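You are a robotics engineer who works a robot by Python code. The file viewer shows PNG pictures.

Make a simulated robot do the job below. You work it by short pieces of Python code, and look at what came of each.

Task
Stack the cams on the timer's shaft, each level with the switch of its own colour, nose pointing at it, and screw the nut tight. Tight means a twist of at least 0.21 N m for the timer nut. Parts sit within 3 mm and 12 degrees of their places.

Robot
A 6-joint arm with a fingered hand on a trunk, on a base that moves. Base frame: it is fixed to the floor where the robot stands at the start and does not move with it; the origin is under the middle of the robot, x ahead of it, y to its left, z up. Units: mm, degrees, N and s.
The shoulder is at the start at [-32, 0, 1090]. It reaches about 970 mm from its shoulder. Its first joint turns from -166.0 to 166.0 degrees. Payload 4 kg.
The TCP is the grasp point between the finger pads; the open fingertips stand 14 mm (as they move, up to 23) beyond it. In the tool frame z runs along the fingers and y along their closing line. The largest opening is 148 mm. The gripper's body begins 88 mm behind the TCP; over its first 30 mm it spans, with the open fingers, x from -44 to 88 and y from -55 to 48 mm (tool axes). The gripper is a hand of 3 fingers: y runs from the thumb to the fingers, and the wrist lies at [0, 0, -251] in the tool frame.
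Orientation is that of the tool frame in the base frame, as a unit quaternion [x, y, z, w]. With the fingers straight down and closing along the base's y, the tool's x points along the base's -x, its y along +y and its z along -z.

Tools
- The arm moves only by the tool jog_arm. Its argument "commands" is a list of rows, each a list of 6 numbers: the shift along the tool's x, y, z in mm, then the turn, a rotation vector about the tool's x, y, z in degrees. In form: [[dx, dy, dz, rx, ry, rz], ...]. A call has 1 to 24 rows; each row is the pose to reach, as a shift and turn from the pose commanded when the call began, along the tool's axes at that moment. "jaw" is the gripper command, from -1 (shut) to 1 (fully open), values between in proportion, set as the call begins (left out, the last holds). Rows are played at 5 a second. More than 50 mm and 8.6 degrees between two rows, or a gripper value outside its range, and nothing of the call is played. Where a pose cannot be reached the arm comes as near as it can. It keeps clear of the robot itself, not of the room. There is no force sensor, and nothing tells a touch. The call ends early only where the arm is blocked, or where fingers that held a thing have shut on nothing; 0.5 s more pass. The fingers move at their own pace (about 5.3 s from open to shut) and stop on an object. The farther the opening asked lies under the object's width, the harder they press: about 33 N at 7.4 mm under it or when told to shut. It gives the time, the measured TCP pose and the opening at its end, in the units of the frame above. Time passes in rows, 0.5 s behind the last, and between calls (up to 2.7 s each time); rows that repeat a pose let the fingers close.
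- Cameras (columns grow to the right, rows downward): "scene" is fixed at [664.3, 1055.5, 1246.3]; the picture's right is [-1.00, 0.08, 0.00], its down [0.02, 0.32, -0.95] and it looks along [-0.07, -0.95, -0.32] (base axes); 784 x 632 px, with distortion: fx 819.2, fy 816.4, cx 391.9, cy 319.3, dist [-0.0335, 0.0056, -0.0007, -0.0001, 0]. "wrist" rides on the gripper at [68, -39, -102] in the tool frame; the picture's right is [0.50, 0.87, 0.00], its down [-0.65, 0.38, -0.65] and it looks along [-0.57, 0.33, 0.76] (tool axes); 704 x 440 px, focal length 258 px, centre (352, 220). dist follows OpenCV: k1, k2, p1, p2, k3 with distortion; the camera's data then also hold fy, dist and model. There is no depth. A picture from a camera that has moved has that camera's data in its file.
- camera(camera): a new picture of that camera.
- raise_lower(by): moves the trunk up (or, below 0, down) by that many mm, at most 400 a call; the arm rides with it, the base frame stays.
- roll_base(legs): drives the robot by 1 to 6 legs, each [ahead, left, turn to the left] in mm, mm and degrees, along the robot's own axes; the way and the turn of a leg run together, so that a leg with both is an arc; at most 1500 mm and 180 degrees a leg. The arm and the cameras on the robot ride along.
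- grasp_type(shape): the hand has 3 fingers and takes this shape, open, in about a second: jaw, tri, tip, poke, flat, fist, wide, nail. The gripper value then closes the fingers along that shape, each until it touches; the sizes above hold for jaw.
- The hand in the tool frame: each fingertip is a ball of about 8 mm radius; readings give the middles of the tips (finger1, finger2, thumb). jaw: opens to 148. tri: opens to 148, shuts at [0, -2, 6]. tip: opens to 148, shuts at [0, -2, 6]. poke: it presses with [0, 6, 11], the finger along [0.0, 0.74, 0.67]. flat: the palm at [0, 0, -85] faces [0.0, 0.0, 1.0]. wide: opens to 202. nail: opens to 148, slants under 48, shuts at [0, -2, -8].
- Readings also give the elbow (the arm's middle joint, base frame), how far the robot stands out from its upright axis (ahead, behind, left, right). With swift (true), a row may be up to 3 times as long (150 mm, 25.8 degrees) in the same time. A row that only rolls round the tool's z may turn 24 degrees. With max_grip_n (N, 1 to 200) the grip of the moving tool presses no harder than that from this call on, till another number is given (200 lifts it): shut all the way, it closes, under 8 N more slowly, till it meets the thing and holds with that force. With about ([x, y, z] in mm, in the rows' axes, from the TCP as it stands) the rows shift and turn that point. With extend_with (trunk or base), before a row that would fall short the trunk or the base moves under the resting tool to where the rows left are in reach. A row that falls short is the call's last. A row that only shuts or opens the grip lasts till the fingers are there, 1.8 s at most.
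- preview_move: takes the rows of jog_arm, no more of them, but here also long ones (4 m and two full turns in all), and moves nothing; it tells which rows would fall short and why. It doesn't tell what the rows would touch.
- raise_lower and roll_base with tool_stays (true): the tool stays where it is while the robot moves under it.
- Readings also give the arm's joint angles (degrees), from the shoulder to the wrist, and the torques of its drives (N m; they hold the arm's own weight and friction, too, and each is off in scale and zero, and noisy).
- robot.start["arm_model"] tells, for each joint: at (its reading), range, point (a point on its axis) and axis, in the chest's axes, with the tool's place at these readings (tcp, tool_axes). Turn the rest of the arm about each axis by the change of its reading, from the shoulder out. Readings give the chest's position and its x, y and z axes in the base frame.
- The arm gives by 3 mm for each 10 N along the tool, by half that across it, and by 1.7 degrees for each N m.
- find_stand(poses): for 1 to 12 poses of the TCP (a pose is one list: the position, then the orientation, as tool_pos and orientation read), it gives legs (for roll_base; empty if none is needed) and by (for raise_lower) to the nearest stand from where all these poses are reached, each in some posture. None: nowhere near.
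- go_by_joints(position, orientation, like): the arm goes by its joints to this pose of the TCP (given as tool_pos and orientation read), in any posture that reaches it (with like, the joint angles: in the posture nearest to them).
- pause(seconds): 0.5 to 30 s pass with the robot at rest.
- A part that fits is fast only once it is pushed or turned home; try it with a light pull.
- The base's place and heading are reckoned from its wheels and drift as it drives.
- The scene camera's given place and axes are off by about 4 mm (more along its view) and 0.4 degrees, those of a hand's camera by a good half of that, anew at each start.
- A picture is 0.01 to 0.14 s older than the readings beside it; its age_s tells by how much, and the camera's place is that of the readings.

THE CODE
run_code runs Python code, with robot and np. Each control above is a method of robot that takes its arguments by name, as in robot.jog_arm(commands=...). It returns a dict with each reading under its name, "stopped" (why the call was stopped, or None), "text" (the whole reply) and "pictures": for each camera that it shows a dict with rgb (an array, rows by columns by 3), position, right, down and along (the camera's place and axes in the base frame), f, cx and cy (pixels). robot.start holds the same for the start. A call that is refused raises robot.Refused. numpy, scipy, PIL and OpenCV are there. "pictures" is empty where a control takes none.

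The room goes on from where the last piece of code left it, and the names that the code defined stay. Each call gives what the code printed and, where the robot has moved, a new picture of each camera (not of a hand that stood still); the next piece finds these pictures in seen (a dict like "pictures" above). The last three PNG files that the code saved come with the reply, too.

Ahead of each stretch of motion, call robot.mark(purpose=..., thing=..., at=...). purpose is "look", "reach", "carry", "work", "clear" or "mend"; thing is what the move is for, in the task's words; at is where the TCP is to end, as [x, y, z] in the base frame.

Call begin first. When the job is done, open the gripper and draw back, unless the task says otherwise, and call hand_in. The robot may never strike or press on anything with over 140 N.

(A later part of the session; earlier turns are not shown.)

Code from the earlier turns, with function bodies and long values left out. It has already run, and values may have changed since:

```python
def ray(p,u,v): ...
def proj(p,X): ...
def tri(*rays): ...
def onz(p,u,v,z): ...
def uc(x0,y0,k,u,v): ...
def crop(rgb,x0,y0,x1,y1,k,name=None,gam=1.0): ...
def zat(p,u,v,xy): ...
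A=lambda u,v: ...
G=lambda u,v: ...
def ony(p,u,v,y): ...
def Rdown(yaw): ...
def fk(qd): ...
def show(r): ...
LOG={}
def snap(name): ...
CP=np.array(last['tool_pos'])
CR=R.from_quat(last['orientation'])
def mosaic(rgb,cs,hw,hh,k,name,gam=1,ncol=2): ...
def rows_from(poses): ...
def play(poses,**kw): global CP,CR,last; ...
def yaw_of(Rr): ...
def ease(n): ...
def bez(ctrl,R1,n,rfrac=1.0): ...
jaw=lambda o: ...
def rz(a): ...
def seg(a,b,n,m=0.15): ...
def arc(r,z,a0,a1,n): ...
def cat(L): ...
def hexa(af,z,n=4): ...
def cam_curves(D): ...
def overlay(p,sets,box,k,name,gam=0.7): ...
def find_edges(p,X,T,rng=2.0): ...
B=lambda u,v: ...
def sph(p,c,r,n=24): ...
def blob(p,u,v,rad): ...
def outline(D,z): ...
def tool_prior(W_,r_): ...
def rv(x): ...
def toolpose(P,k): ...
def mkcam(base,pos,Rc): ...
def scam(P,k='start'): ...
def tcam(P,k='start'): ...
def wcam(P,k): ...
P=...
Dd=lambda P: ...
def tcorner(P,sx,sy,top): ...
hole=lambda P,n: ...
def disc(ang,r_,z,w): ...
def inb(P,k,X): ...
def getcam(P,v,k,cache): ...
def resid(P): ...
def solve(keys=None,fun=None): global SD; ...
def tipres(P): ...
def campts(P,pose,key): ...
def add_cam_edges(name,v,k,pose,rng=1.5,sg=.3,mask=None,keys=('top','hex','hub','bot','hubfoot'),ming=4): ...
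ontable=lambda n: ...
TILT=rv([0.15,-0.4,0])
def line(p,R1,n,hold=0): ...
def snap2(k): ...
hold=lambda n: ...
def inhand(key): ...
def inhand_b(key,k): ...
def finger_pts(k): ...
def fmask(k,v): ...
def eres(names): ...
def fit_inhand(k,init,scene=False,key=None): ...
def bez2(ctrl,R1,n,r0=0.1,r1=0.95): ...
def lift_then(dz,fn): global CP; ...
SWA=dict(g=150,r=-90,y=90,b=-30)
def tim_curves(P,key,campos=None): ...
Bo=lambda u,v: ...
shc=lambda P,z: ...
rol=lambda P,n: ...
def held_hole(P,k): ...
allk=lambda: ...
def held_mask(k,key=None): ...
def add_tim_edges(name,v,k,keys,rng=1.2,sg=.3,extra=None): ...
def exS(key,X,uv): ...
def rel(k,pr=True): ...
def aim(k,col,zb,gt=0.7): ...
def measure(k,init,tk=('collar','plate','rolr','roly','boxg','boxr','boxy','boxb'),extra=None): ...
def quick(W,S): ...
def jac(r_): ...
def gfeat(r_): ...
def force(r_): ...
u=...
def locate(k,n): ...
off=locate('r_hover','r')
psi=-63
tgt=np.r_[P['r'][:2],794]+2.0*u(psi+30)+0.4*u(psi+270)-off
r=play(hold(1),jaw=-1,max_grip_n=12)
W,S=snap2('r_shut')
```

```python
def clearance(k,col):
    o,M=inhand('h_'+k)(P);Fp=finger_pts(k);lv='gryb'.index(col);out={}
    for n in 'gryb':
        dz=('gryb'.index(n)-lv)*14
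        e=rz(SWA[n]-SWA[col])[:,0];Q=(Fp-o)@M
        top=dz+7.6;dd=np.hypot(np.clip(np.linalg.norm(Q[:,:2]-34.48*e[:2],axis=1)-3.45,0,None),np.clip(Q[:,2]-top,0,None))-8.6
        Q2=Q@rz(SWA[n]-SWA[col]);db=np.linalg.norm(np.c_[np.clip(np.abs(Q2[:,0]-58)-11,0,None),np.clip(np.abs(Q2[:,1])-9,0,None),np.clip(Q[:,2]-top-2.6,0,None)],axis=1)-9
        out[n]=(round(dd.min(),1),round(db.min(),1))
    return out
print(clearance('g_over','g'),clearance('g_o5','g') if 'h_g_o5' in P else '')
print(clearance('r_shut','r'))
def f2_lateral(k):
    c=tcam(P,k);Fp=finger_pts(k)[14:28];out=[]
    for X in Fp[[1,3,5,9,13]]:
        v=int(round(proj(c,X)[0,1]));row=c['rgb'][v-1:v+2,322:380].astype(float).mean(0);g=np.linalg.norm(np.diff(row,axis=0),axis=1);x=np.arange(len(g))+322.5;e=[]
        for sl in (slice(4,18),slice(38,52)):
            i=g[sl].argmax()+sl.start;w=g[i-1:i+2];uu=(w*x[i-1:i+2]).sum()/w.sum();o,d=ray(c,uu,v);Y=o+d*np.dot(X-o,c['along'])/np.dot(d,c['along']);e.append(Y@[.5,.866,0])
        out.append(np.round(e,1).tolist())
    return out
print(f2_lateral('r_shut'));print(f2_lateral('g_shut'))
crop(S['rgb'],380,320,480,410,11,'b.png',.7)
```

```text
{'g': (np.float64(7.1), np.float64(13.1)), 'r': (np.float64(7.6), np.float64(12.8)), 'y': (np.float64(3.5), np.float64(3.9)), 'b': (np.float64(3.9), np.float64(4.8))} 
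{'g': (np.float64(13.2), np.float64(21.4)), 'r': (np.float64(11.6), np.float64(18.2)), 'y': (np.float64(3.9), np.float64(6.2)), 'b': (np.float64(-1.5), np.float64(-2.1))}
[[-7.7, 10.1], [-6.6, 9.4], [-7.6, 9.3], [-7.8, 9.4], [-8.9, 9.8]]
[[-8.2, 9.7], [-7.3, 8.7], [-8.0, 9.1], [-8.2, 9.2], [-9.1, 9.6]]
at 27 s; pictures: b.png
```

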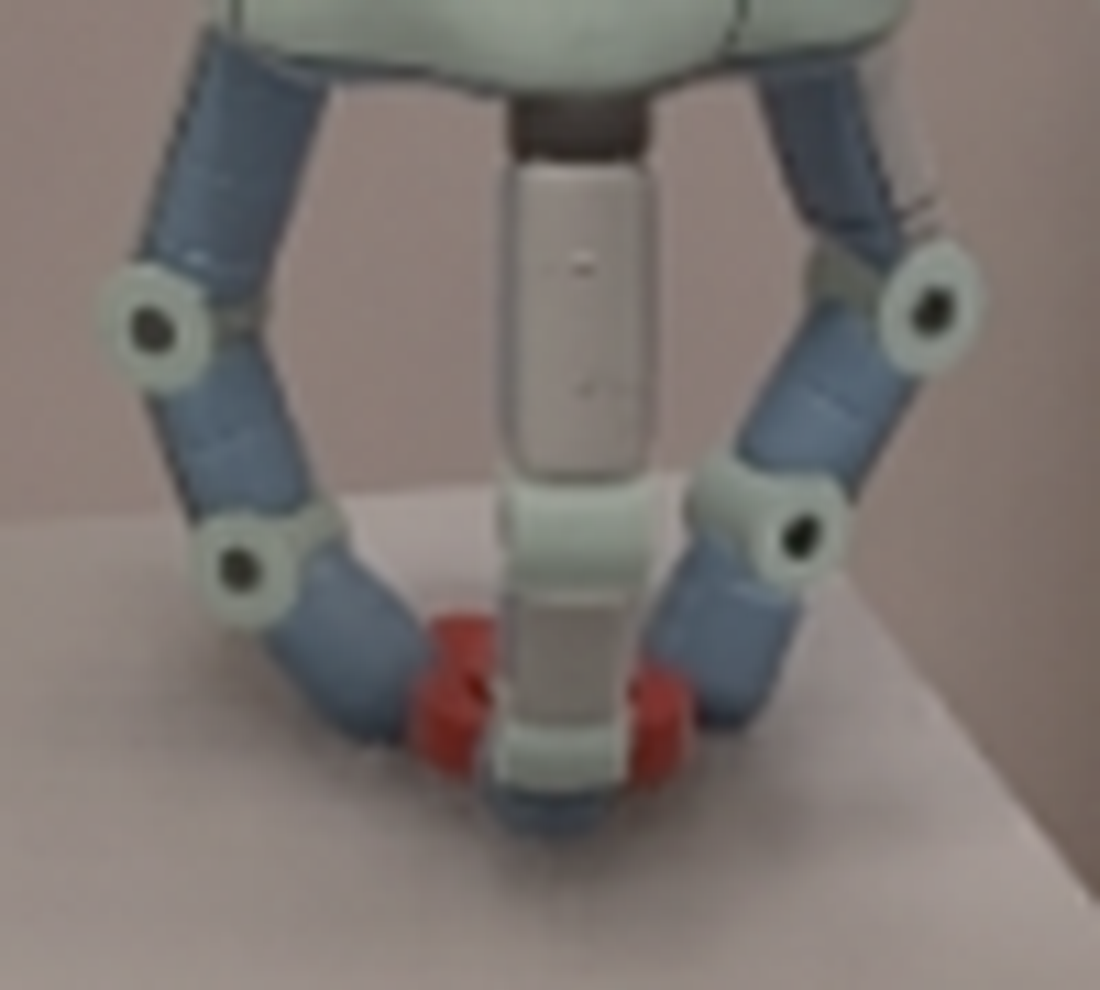

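```python
robot.mark(purpose='mend',thing='red cam',at=CP.round(1).tolist())
r=play(hold(1),jaw=jaw(48))
W,S=snap2('r_open')
fit_inhand('r_open',[-.65,-.9,13,0,0,-6])
```

```text
t 28.7 pos [521.6, -26.9, 795.7] err [-0.3   2.07  1.35] rot err [0.06 0.1  0.23] open 51.5 
  tips [[28.5, 15.4, 6.8], [-28.2, 16.0, 4.6], [0.0, -34.0, 5.5]] 
  q [42.7, 27.3, 0.0, 136.1, 32.1, 11.9, -100.8] tau [3.0, -9.83, -0.14, -2.39, 0.05, -0.03, -0.14] chest [244.7, 202.1, 1094.3]
est-cmd [-0.81  2.12 -0.1 ] tilt [0.16 0.13 0.22]
rms 0.564 81
rms 0.593 81
rms 0.545 108
rms 0.553 109
h_r_open [-0.49 -0.59 12.87  0.51 -0.42 -7.29] [0.17 0.1  0.22 0.28 0.23 0.21]
at 29 s; pictures: scene, wrist, a.png
```

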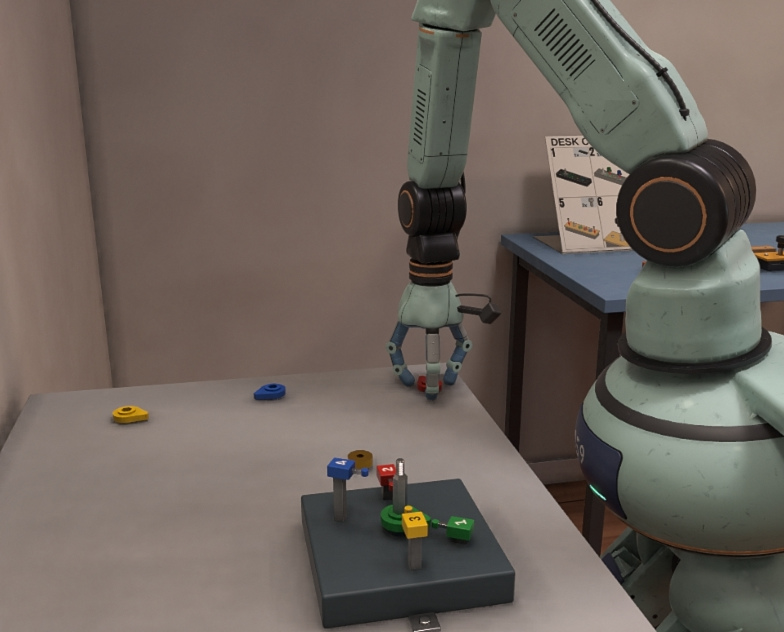

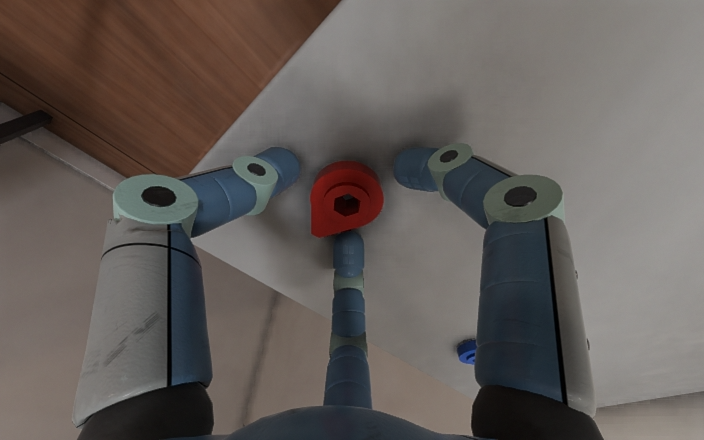

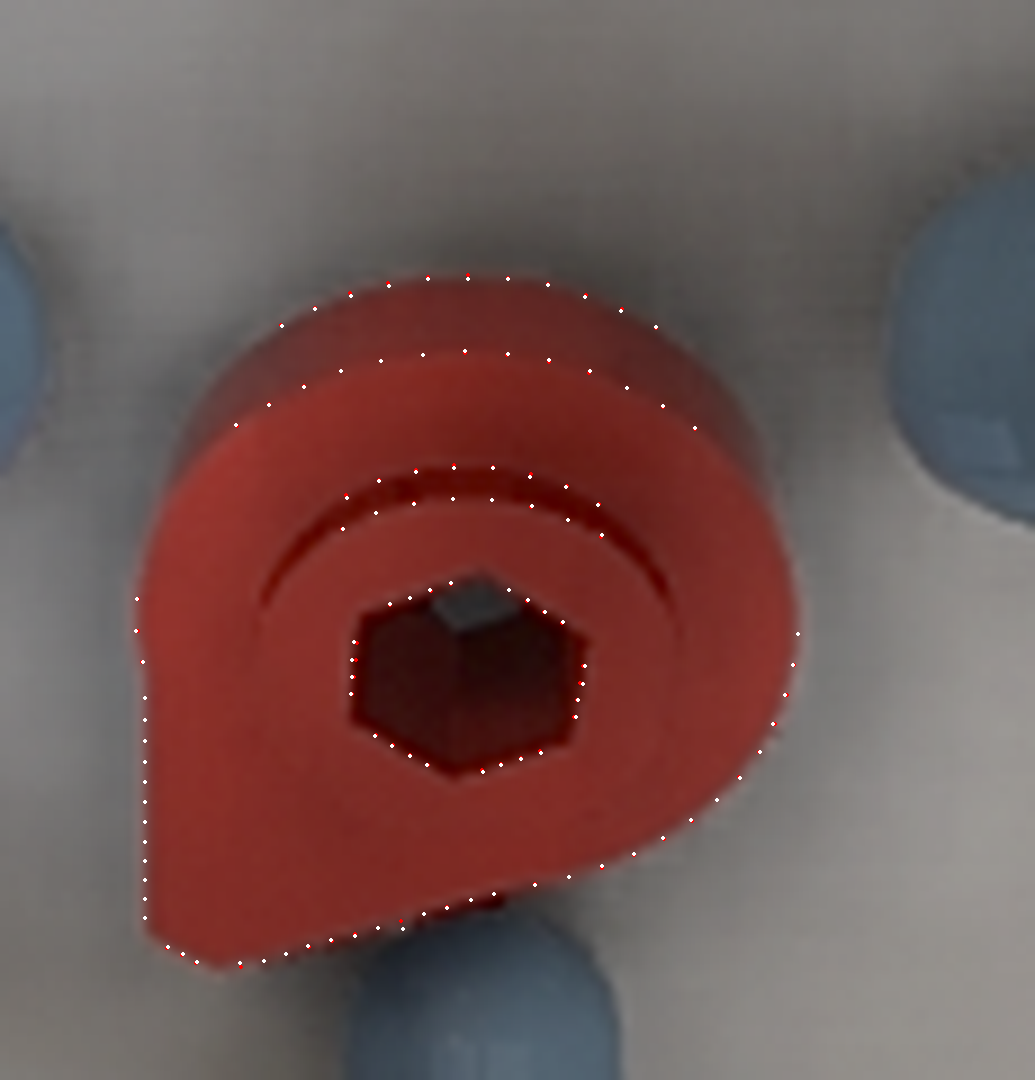

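```python
camc=CP+CR.apply(P['h_r_open'][:3]);psi=-63-11.3
tgt=np.r_[camc[:2],CP[2]]+3.4*u(psi+30)-0.5*u(psi+120)
robot.mark(purpose='mend',thing='red cam',at=tgt.round(1).tolist())
r=play(line(tgt,Rdown(psi),3))
W,S=snap2('r_open2');fit_inhand('r_open2',[3.2,-1.3,12.9,0,0,4])
r=play(hold(2),jaw=-1,max_grip_n=10)
W,S=snap2('r_shut2')
fit_inhand('r_shut2',[1,-1,12.3,0,0,0]);print(clearance('r_shut2','r'),f2_lateral('r_shut2'))
```

```text
t 29.8 pos [523.2, -31.1, 795.7] err [-0.48  1.31  1.35] rot err [ 0.25 -0.05  0.08] open 48.2 
  tips [[28.5, 15.4, 6.8], [-28.5, 17.5, 6.0], [0.5, -33.0, 6.0]] 
  q [43.0, 27.4, 0.0, 135.4, 31.5, 12.4, -89.0] tau [2.38, -9.43, 0.11, -3.05, 0.1, -0.41, -0.06] chest [244.6, 202.1, 1094.3]
est-cmd [-0.28  1.64  0.71] tilt [ 0.27 -0.03  0.04]
rms 1.788 70
rms 0.619 83
rms 0.513 128
rms 0.513 128
h_r_open2 [ 2.23 -2.86 13.72  0.36 -0.28 -0.98] [0.15 0.09 0.2  0.29 0.22 0.2 ]
t 31.2 pos [522.8, -31.1, 795.1] err [-0.88  1.31  0.75] rot err [0.32 0.04 0.08] open 33.0 
  tips [[21.2, 12.7, 4.8], [-20.2, 13.1, 4.9], [0.2, -22.8, 5.7]] 
  q [42.9, 27.5, 0.0, 135.3, 31.0, 12.3, -88.5] tau [2.36, -9.92, 0.13, -3.11, -0.06, -0.05, -0.04] chest [244.8, 202.1, 1094.3]
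est-cmd [-0.22  1.32  0.26] tilt [0.24 0.06 0.12]
rms 0.816 63
rms 0.387 65
rms 0.354 112
rms 0.355 112
h_r_shut2 [ 1.57  0.93 12.74  0.75 -0.2  -3.11] [0.18 0.12 0.24 0.31 0.25 0.23]
{'g': (np.float64(13.6), np.float64(21.5)), 'r': (np.float64(6.9), np.float64(13.0)), 'y': (np.float64(4.2), np.float64(7.0)), 'b': (np.float64(3.8), np.float64(4.2))} [[-8.8, 9.2], [-8.2, 8.2], [-8.3, 8.5], [-8.7, 8.7], [-9.5, 9.3]]
at 31 s; pictures: scene, wrist, a.png
```

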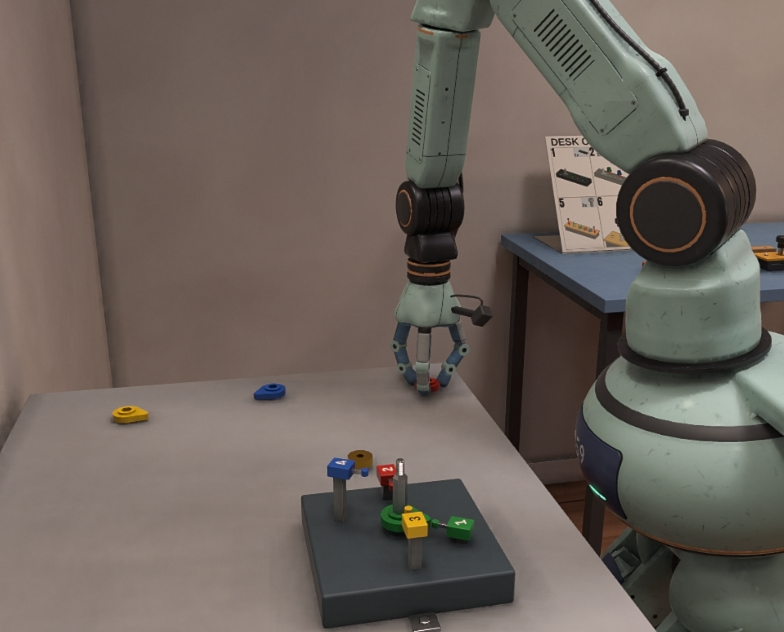

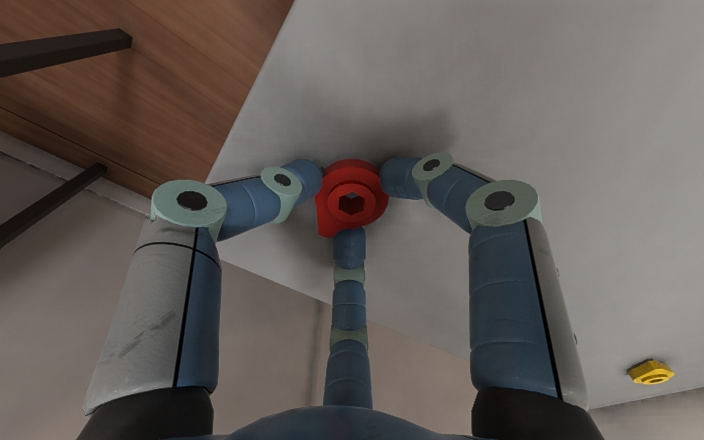

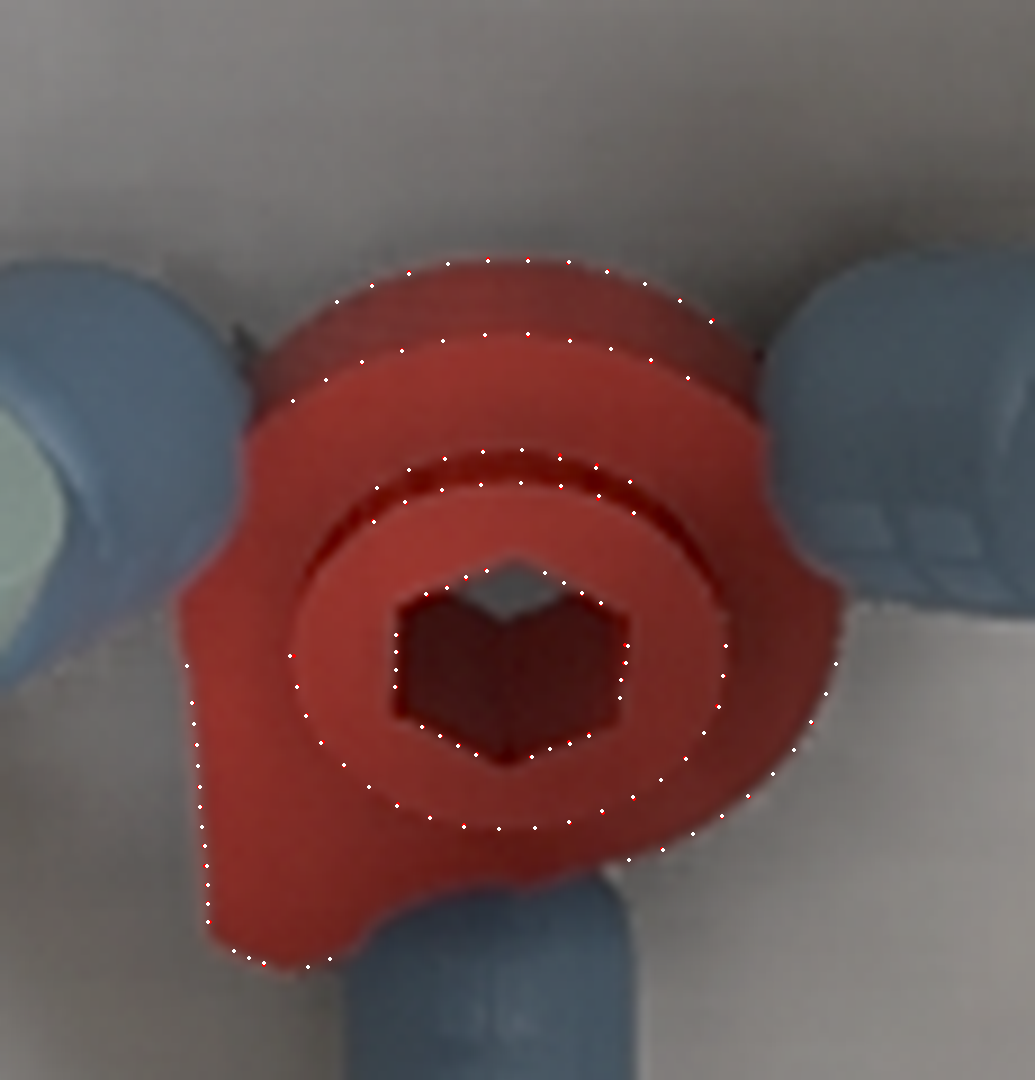

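```python
def over_pose(h,col,zb=896,off=(0.2,2.0,-0.6)):
    psi=(P['tim'][2]+SWA[col]-h[5]+240)%360-240
    Rt=Rdown(psi);return shc(P,zb)-Rt.apply(h[:3]+[0,0,3])-off,Rt
tgt,Rt=over_pose(P['h_r_shut2'],'r');print(tgt,yaw_of(Rt))
robot.mark(purpose='carry',thing='red cam',at=tgt.round(1).tolist())
path=lift_then([6,16],lambda:bez2([np.r_[CP[:2],920],[570,200,945],tgt+[0,0,40],tgt],Rt,17,0.05))
r=play(path)
W,S=snap2('r_over')
def measure(k,init,tk=('plate','rolr','roly','boxg','boxr','boxy','boxb'),scene=True):
    key='h_'+k;fit_inhand(k,init);s3=[];c3=scam(P,k)
    for rng in (2.5,1.5,1.2):
        cW,sW=add_tim_edges('timW_'+k,'W',k,list(tk),rng=rng)
        if scene and rng<2: c3,s3=add_cam_edges(key+'S','S',k,inhand_b(key,k),rng=rng,mask=fmask(k,'S'),keys=('top','bot'))
        c,sets=add_cam_edges(key+'T','T',k,inhand(key),rng=1.3,mask=fmask(k,'T'))
        solve([key,'T_'+k],lambda Q:np.r_[eres((key+'T',key+'S','timW_'+k))(Q),Q[key][3:5]/4,Q['T_'+k]/[.8,.8,.8,.15,.15,.15]])
    print(key,P[key]);rel(k)
    overlay(cW,sW+sets,(210,20,500,260),5,'a.png');overlay(c3,s3,(320,415,480,550),8,'b.png')
measure('r_over',P['h_r_shut2']);print(clearance('r_over','r'))
```

```text
[600.49 380.19 912.34] -79.5582834086531
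t 35.5 pos [597.8, 380.2, 911.7] err [-2.69  0.01 -0.64] rot err [-0.09  0.07  0.11] open 31.6 
  tips [[22.3, 11.8, 5.7], [-22.2, 12.1, 6.1], [0.2, -22.8, 5.7]] 
  q [-29.9, 10.5, 0.0, 129.1, -8.7, 32.9, 26.6] tau [0.12, -8.87, 0.01, -6.45, 0.09, -0.26, -0.08] chest [244.7, 202.0, 1094.3]
est-cmd [-1.82  0.7  -1.41] tilt [-0.16  0.06  0.13]
rms 4.587 64
rms 1.987 65
rms 0.716 108
rms 0.731 108
h_r_over [ 1.91  0.08 12.87  0.73 -0.22 -2.24] [0.19 0.13 0.26 0.33 0.27 0.25]
rms 0.849 214
rms 0.646 230
rms 0.714 232
h_r_over [ 2.12 -0.04 12.6   0.6   0.08 -2.1 ]
cam bottom rel shaft [ -2.37  -0.55 895.16] nose -88.89 axis tilt [-0.44  0.16] | tool-cmd [-1.11  1.17 -1.58] tool tilt [0.13 0.34]
{'g': (np.float64(13.8), np.float64(22.2)), 'r': (np.float64(4.8), np.float64(10.1)), 'y': (np.float64(4.4), np.float64(6.8)), 'b': (np.float64(5.6), np.float64(6.4))}
at 35 s; pictures: scene, wrist, a.png, b.png
```

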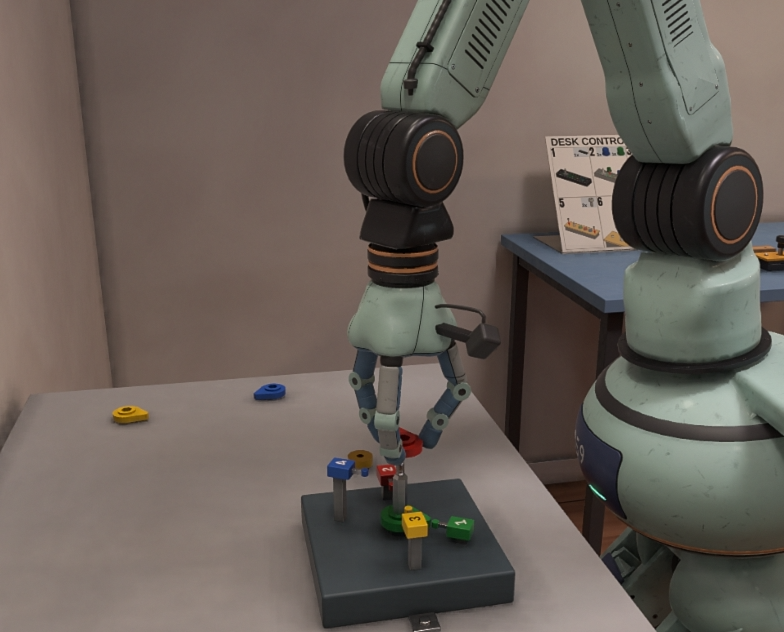

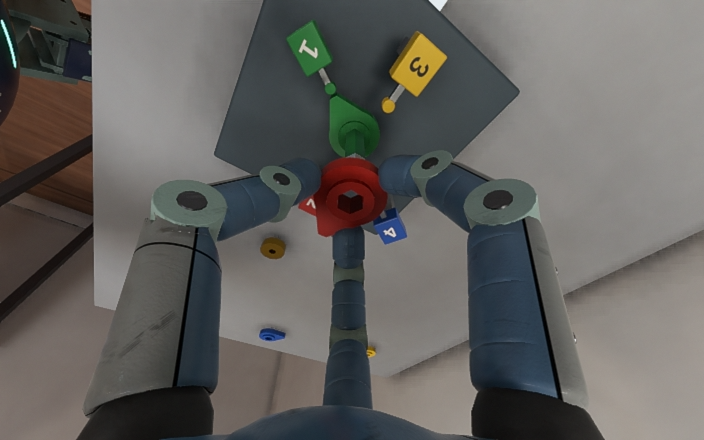

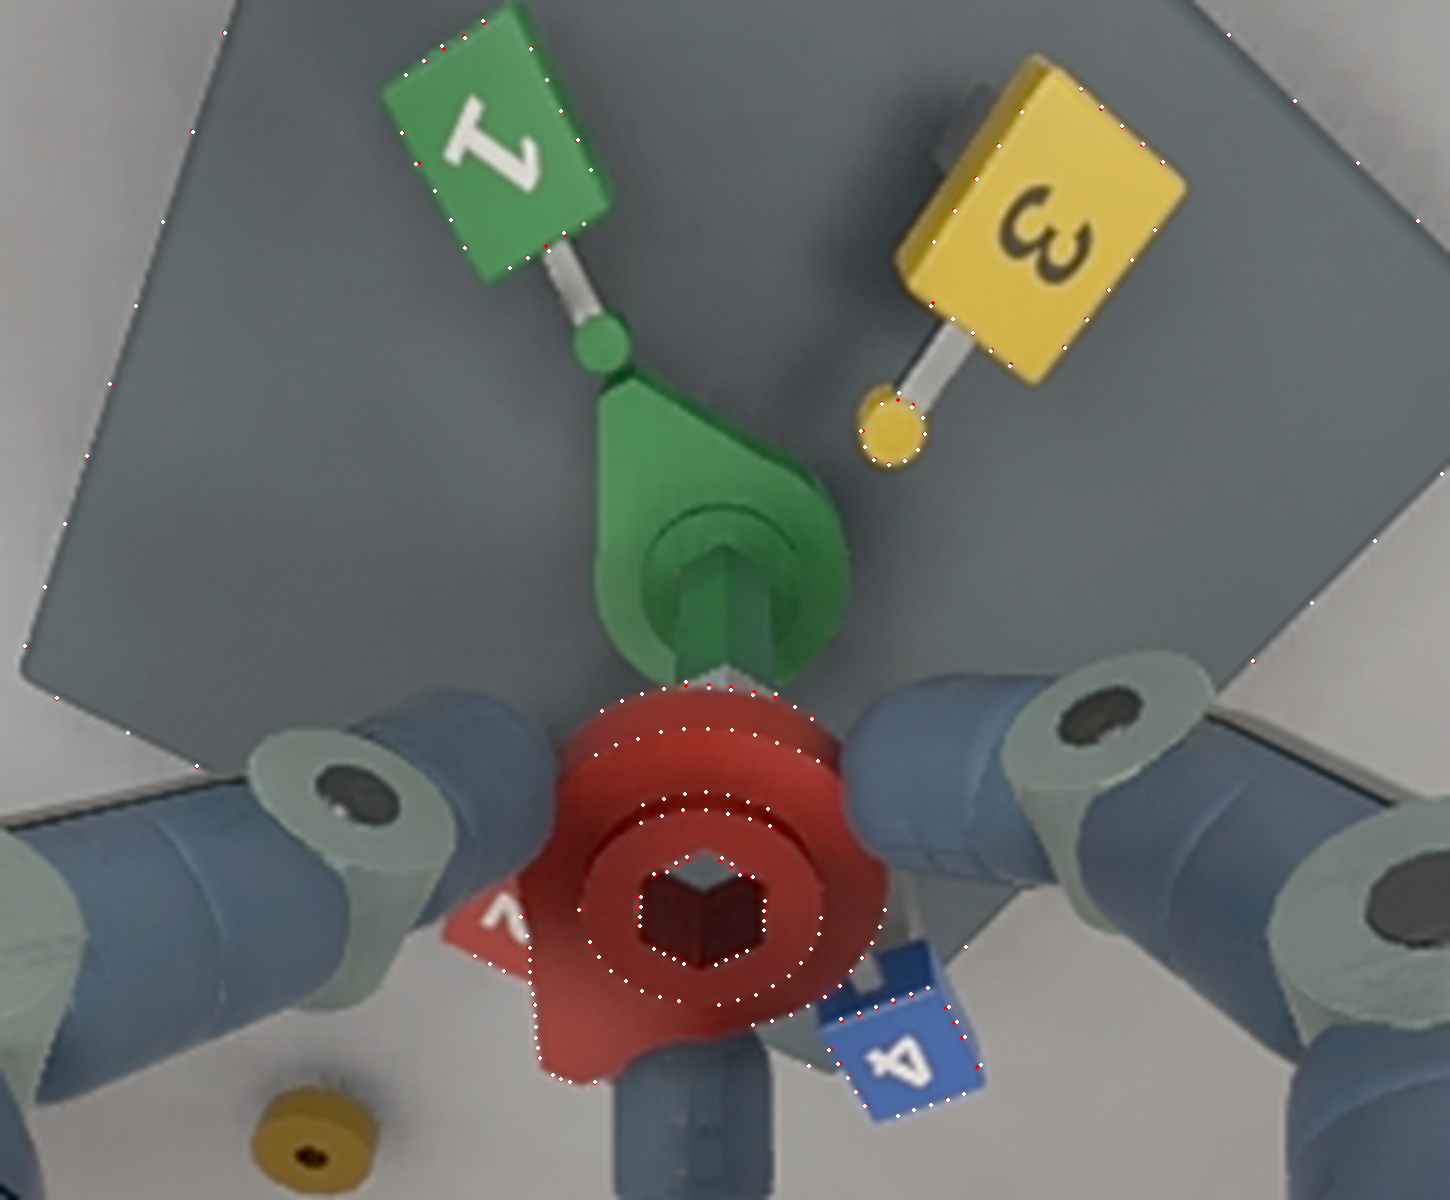

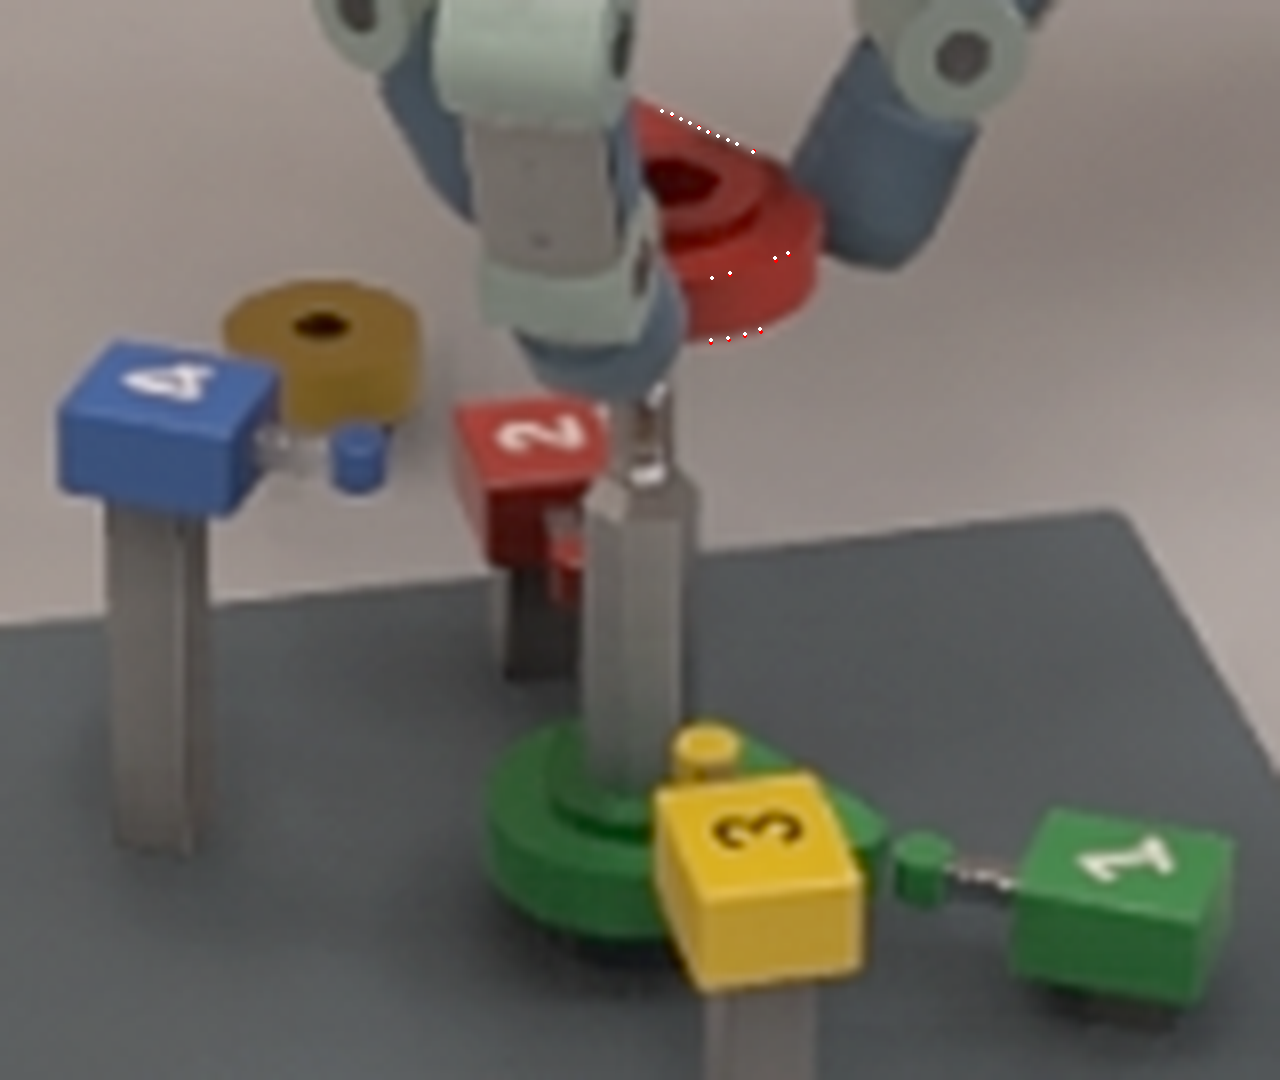

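```python
p1,R1=aim('r_over','r',875,gt=0.3);p1+=[-0.4,-0.3,0]
robot.mark(purpose='carry',thing='red cam',at=p1.round(1).tolist())
z0=CP[2]
r=play([(np.r_[p1[:2],z],R1) for z in (z0-1.5,z0-5,z0-10,z0-16,p1[2])])
W,S=snap2('r_o2');measure('r_o2',P['h_r_over'])
```

```text
t 36.9 pos [604.2, 381.0, 891.2] err [ 1.74  0.59 -0.98] rot err [-0.14 -0.06  0.33] open 31.6 
  tips [[22.3, 11.8, 5.7], [-22.2, 12.1, 6.1], [0.2, -22.8, 5.7]] 
  q [-29.3, 13.5, 0.0, 129.0, -9.2, 29.9, 27.7] tau [-0.22, -9.62, 0.15, -5.43, 0.01, -0.21, -0.05] chest [244.8, 202.0, 1094.3]
est-cmd [ 1.81  0.7  -1.42] tilt [-0.08  0.08  0.32]
rms 2.63 62
rms 2.653 63
rms 0.554 105
rms 0.531 103
h_r_o2 [ 2.13 -0.04 12.59  0.54  0.04 -2.14] [0.19 0.12 0.25 0.31 0.26 0.25]
rms 0.82 219
rms 0.621 242
rms 0.598 241
h_r_o2 [ 2.15 -0.06 12.56  0.49  0.09 -2.15]
cam bottom rel shaft [  1.97  -0.32 875.54] nose -89.94 axis tilt [-0.35  0.16] | tool-cmd [ 1.26  1.14 -1.08] tool tilt [0.11 0.33]
at 37 s; pictures: scene, wrist, a.png, b.png
```

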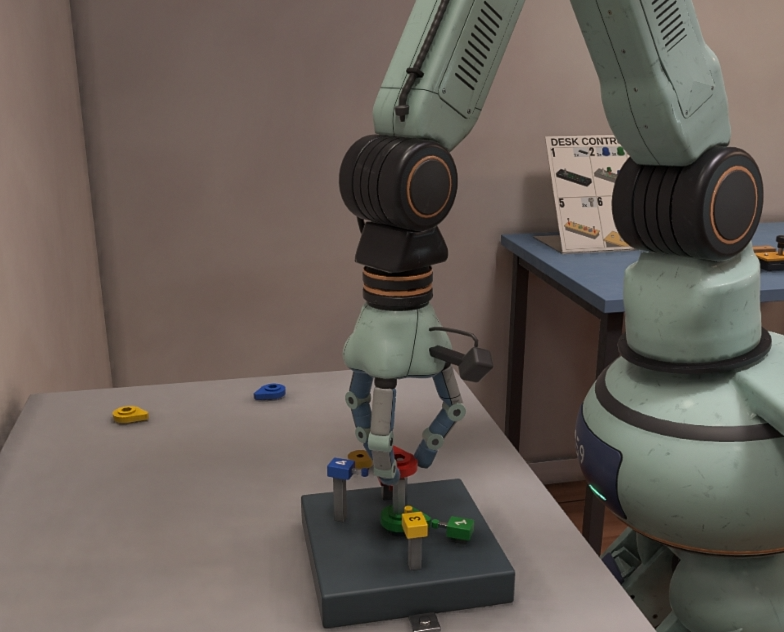

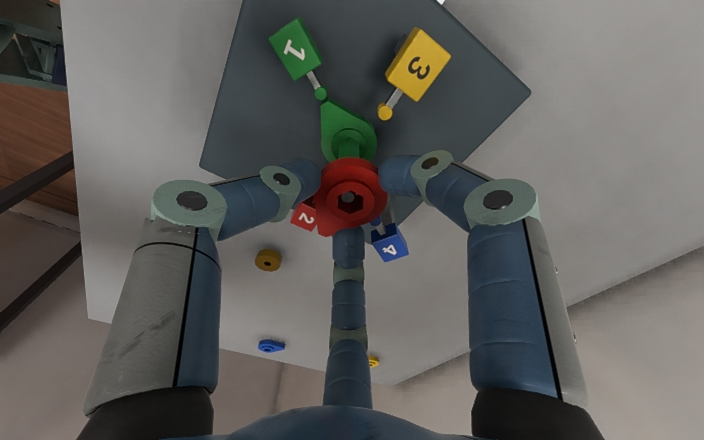

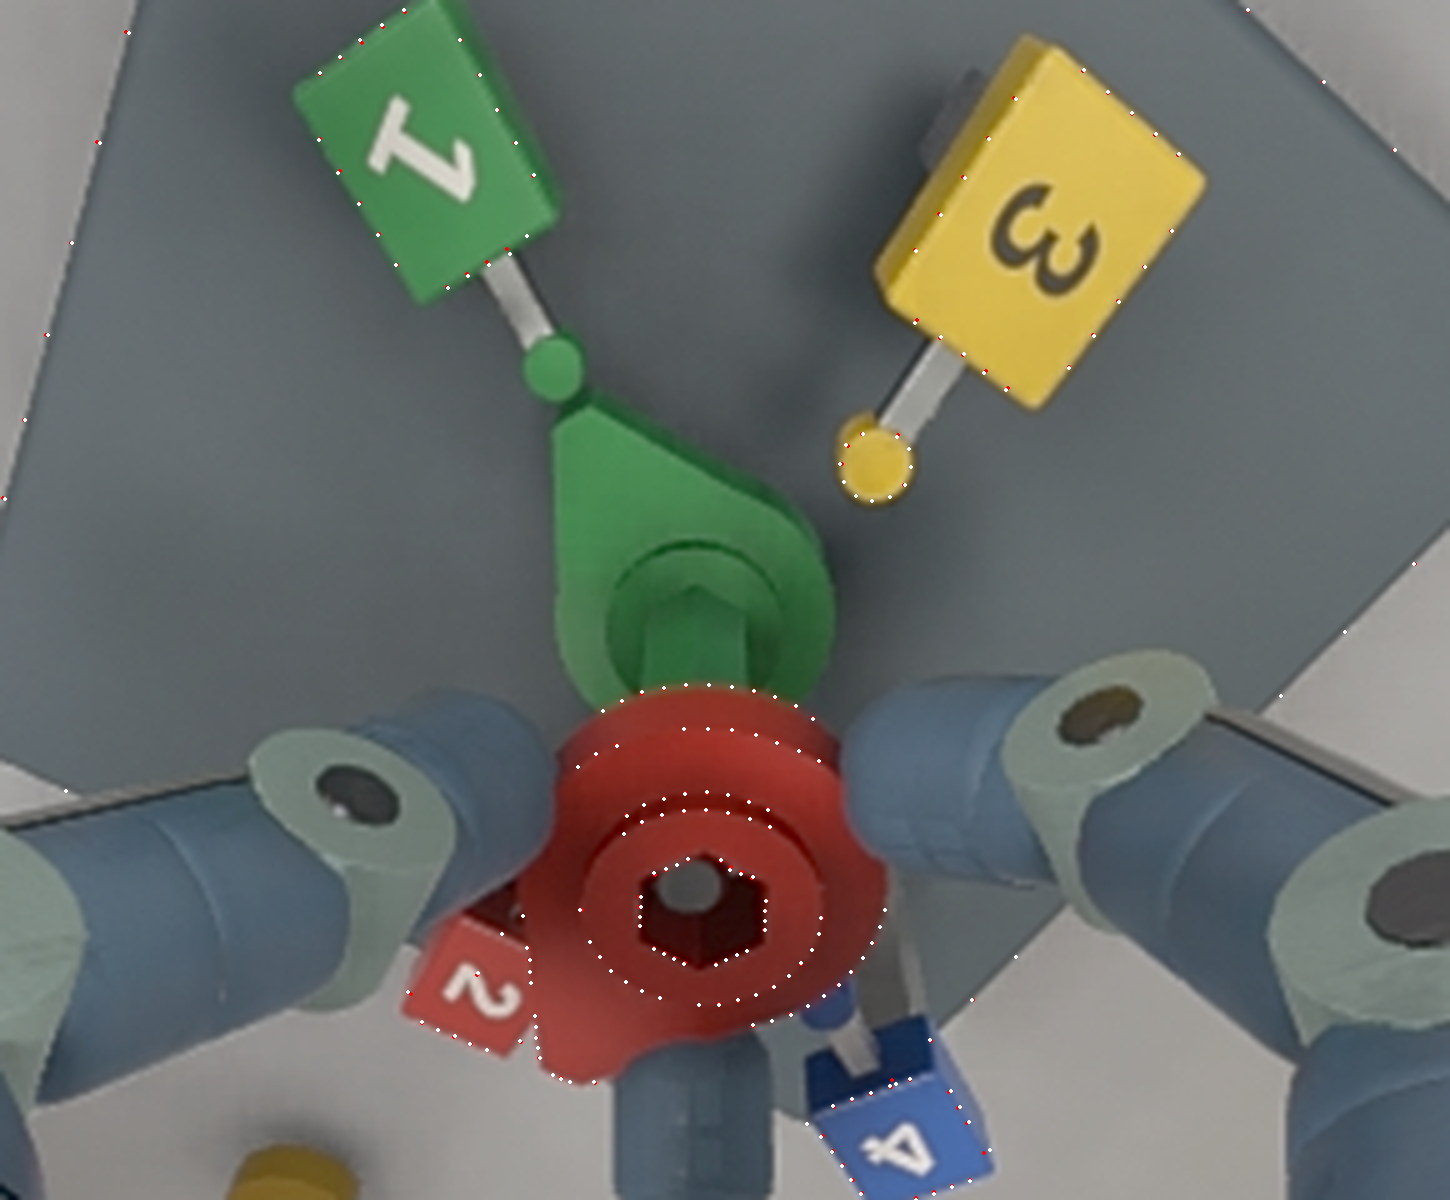

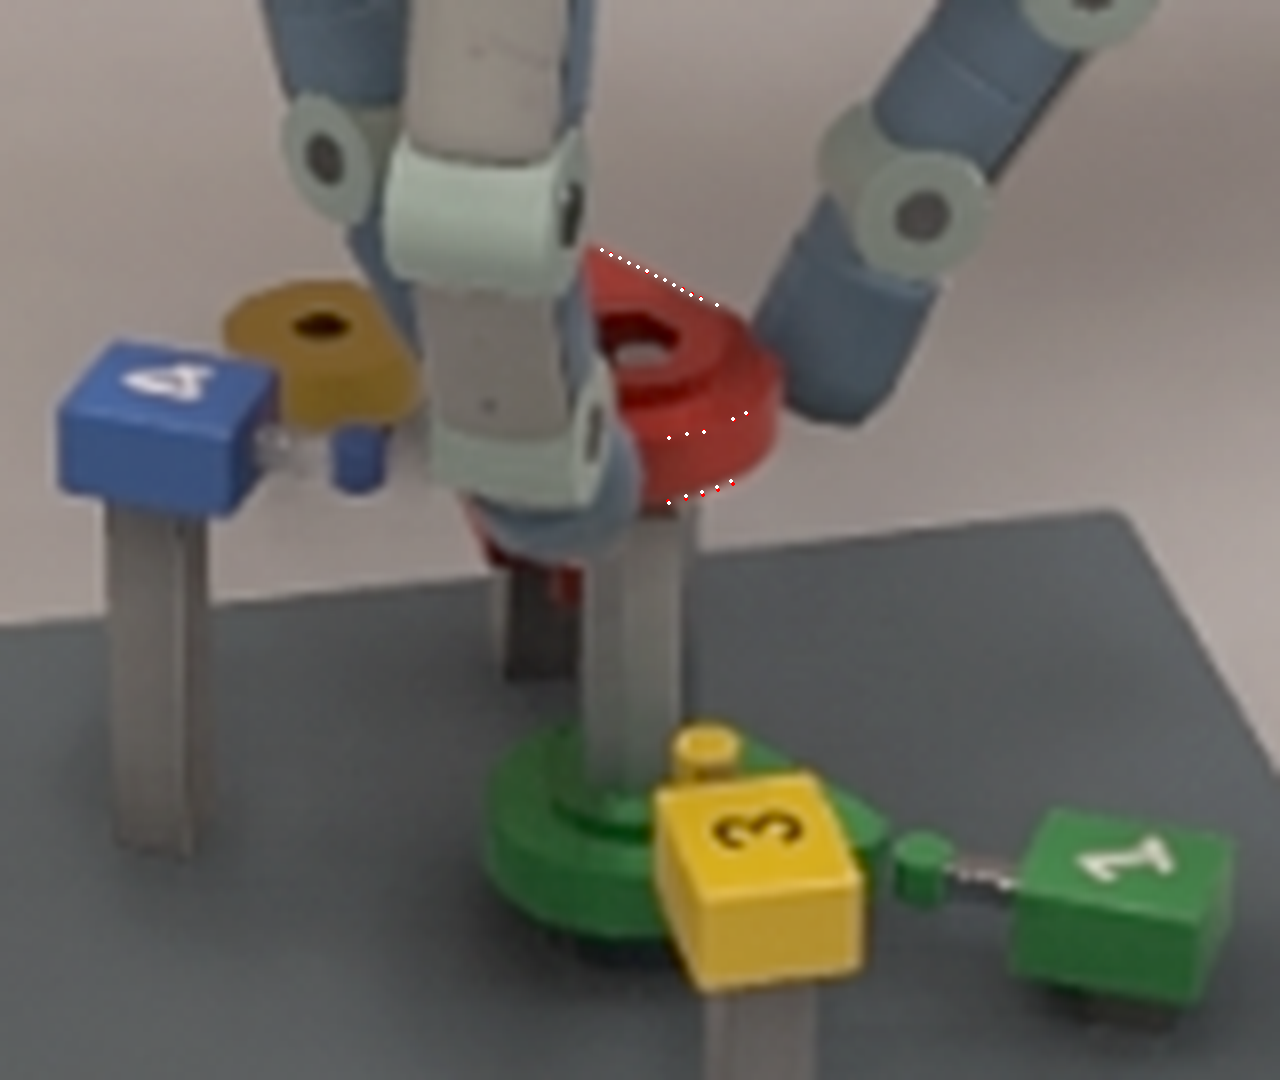

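```python
p1=CP+[-1.4,0.2,-13]
r=play([(np.r_[p1[:2],z],CR) for z in CP[2]-np.array([.7,2,4,6,8,10.5,13])])
W,S=snap2('r_o3');measure('r_o3',P['h_r_o2']);print(force(r))
```

```text
t 38.8 pos [602.2, 381.7, 878.8] err [ 1.14  1.09 -0.38] rot err [-0.14 -0.06  0.33] open 32.1 
  tips [[22.3, 11.8, 5.7], [-21.3, 12.2, 4.5], [0.4, -23.6, 6.0]] 
  q [-29.3, 15.2, 0.0, 129.6, -9.9, 27.7, 28.5] tau [-0.89, -9.92, 0.05, -5.34, 0.0, 0.04, -0.07] chest [244.8, 202.0, 1094.3]
est-cmd [ 0.79  1.15 -1.02] tilt [-0.06  0.09  0.29]
rms 4.968 51
rms 2.908 54
rms 2.075 98
rms 1.212 99
h_r_o3 [ 2.07 -0.35 12.27  0.92 -0.87 -3.99] [0.19 0.13 0.25 0.32 0.28 0.45]
rms 1.146 220
rms 1.083 240
rms 1.059 238
h_r_o3 [ 1.9  -0.23 12.49  1.12 -1.09 -4.56]
cam bottom rel shaft [  0.13  -0.22 862.86] nose -92.35 axis tilt [-1.2   1.22] | tool-cmd [ 0.89  1.37 -0.82] tool tilt [0.09 0.33]
[-0.75 -0.54  2.16  0.  ]
at 39 s; pictures: scene, wrist, a.png, b.png
```

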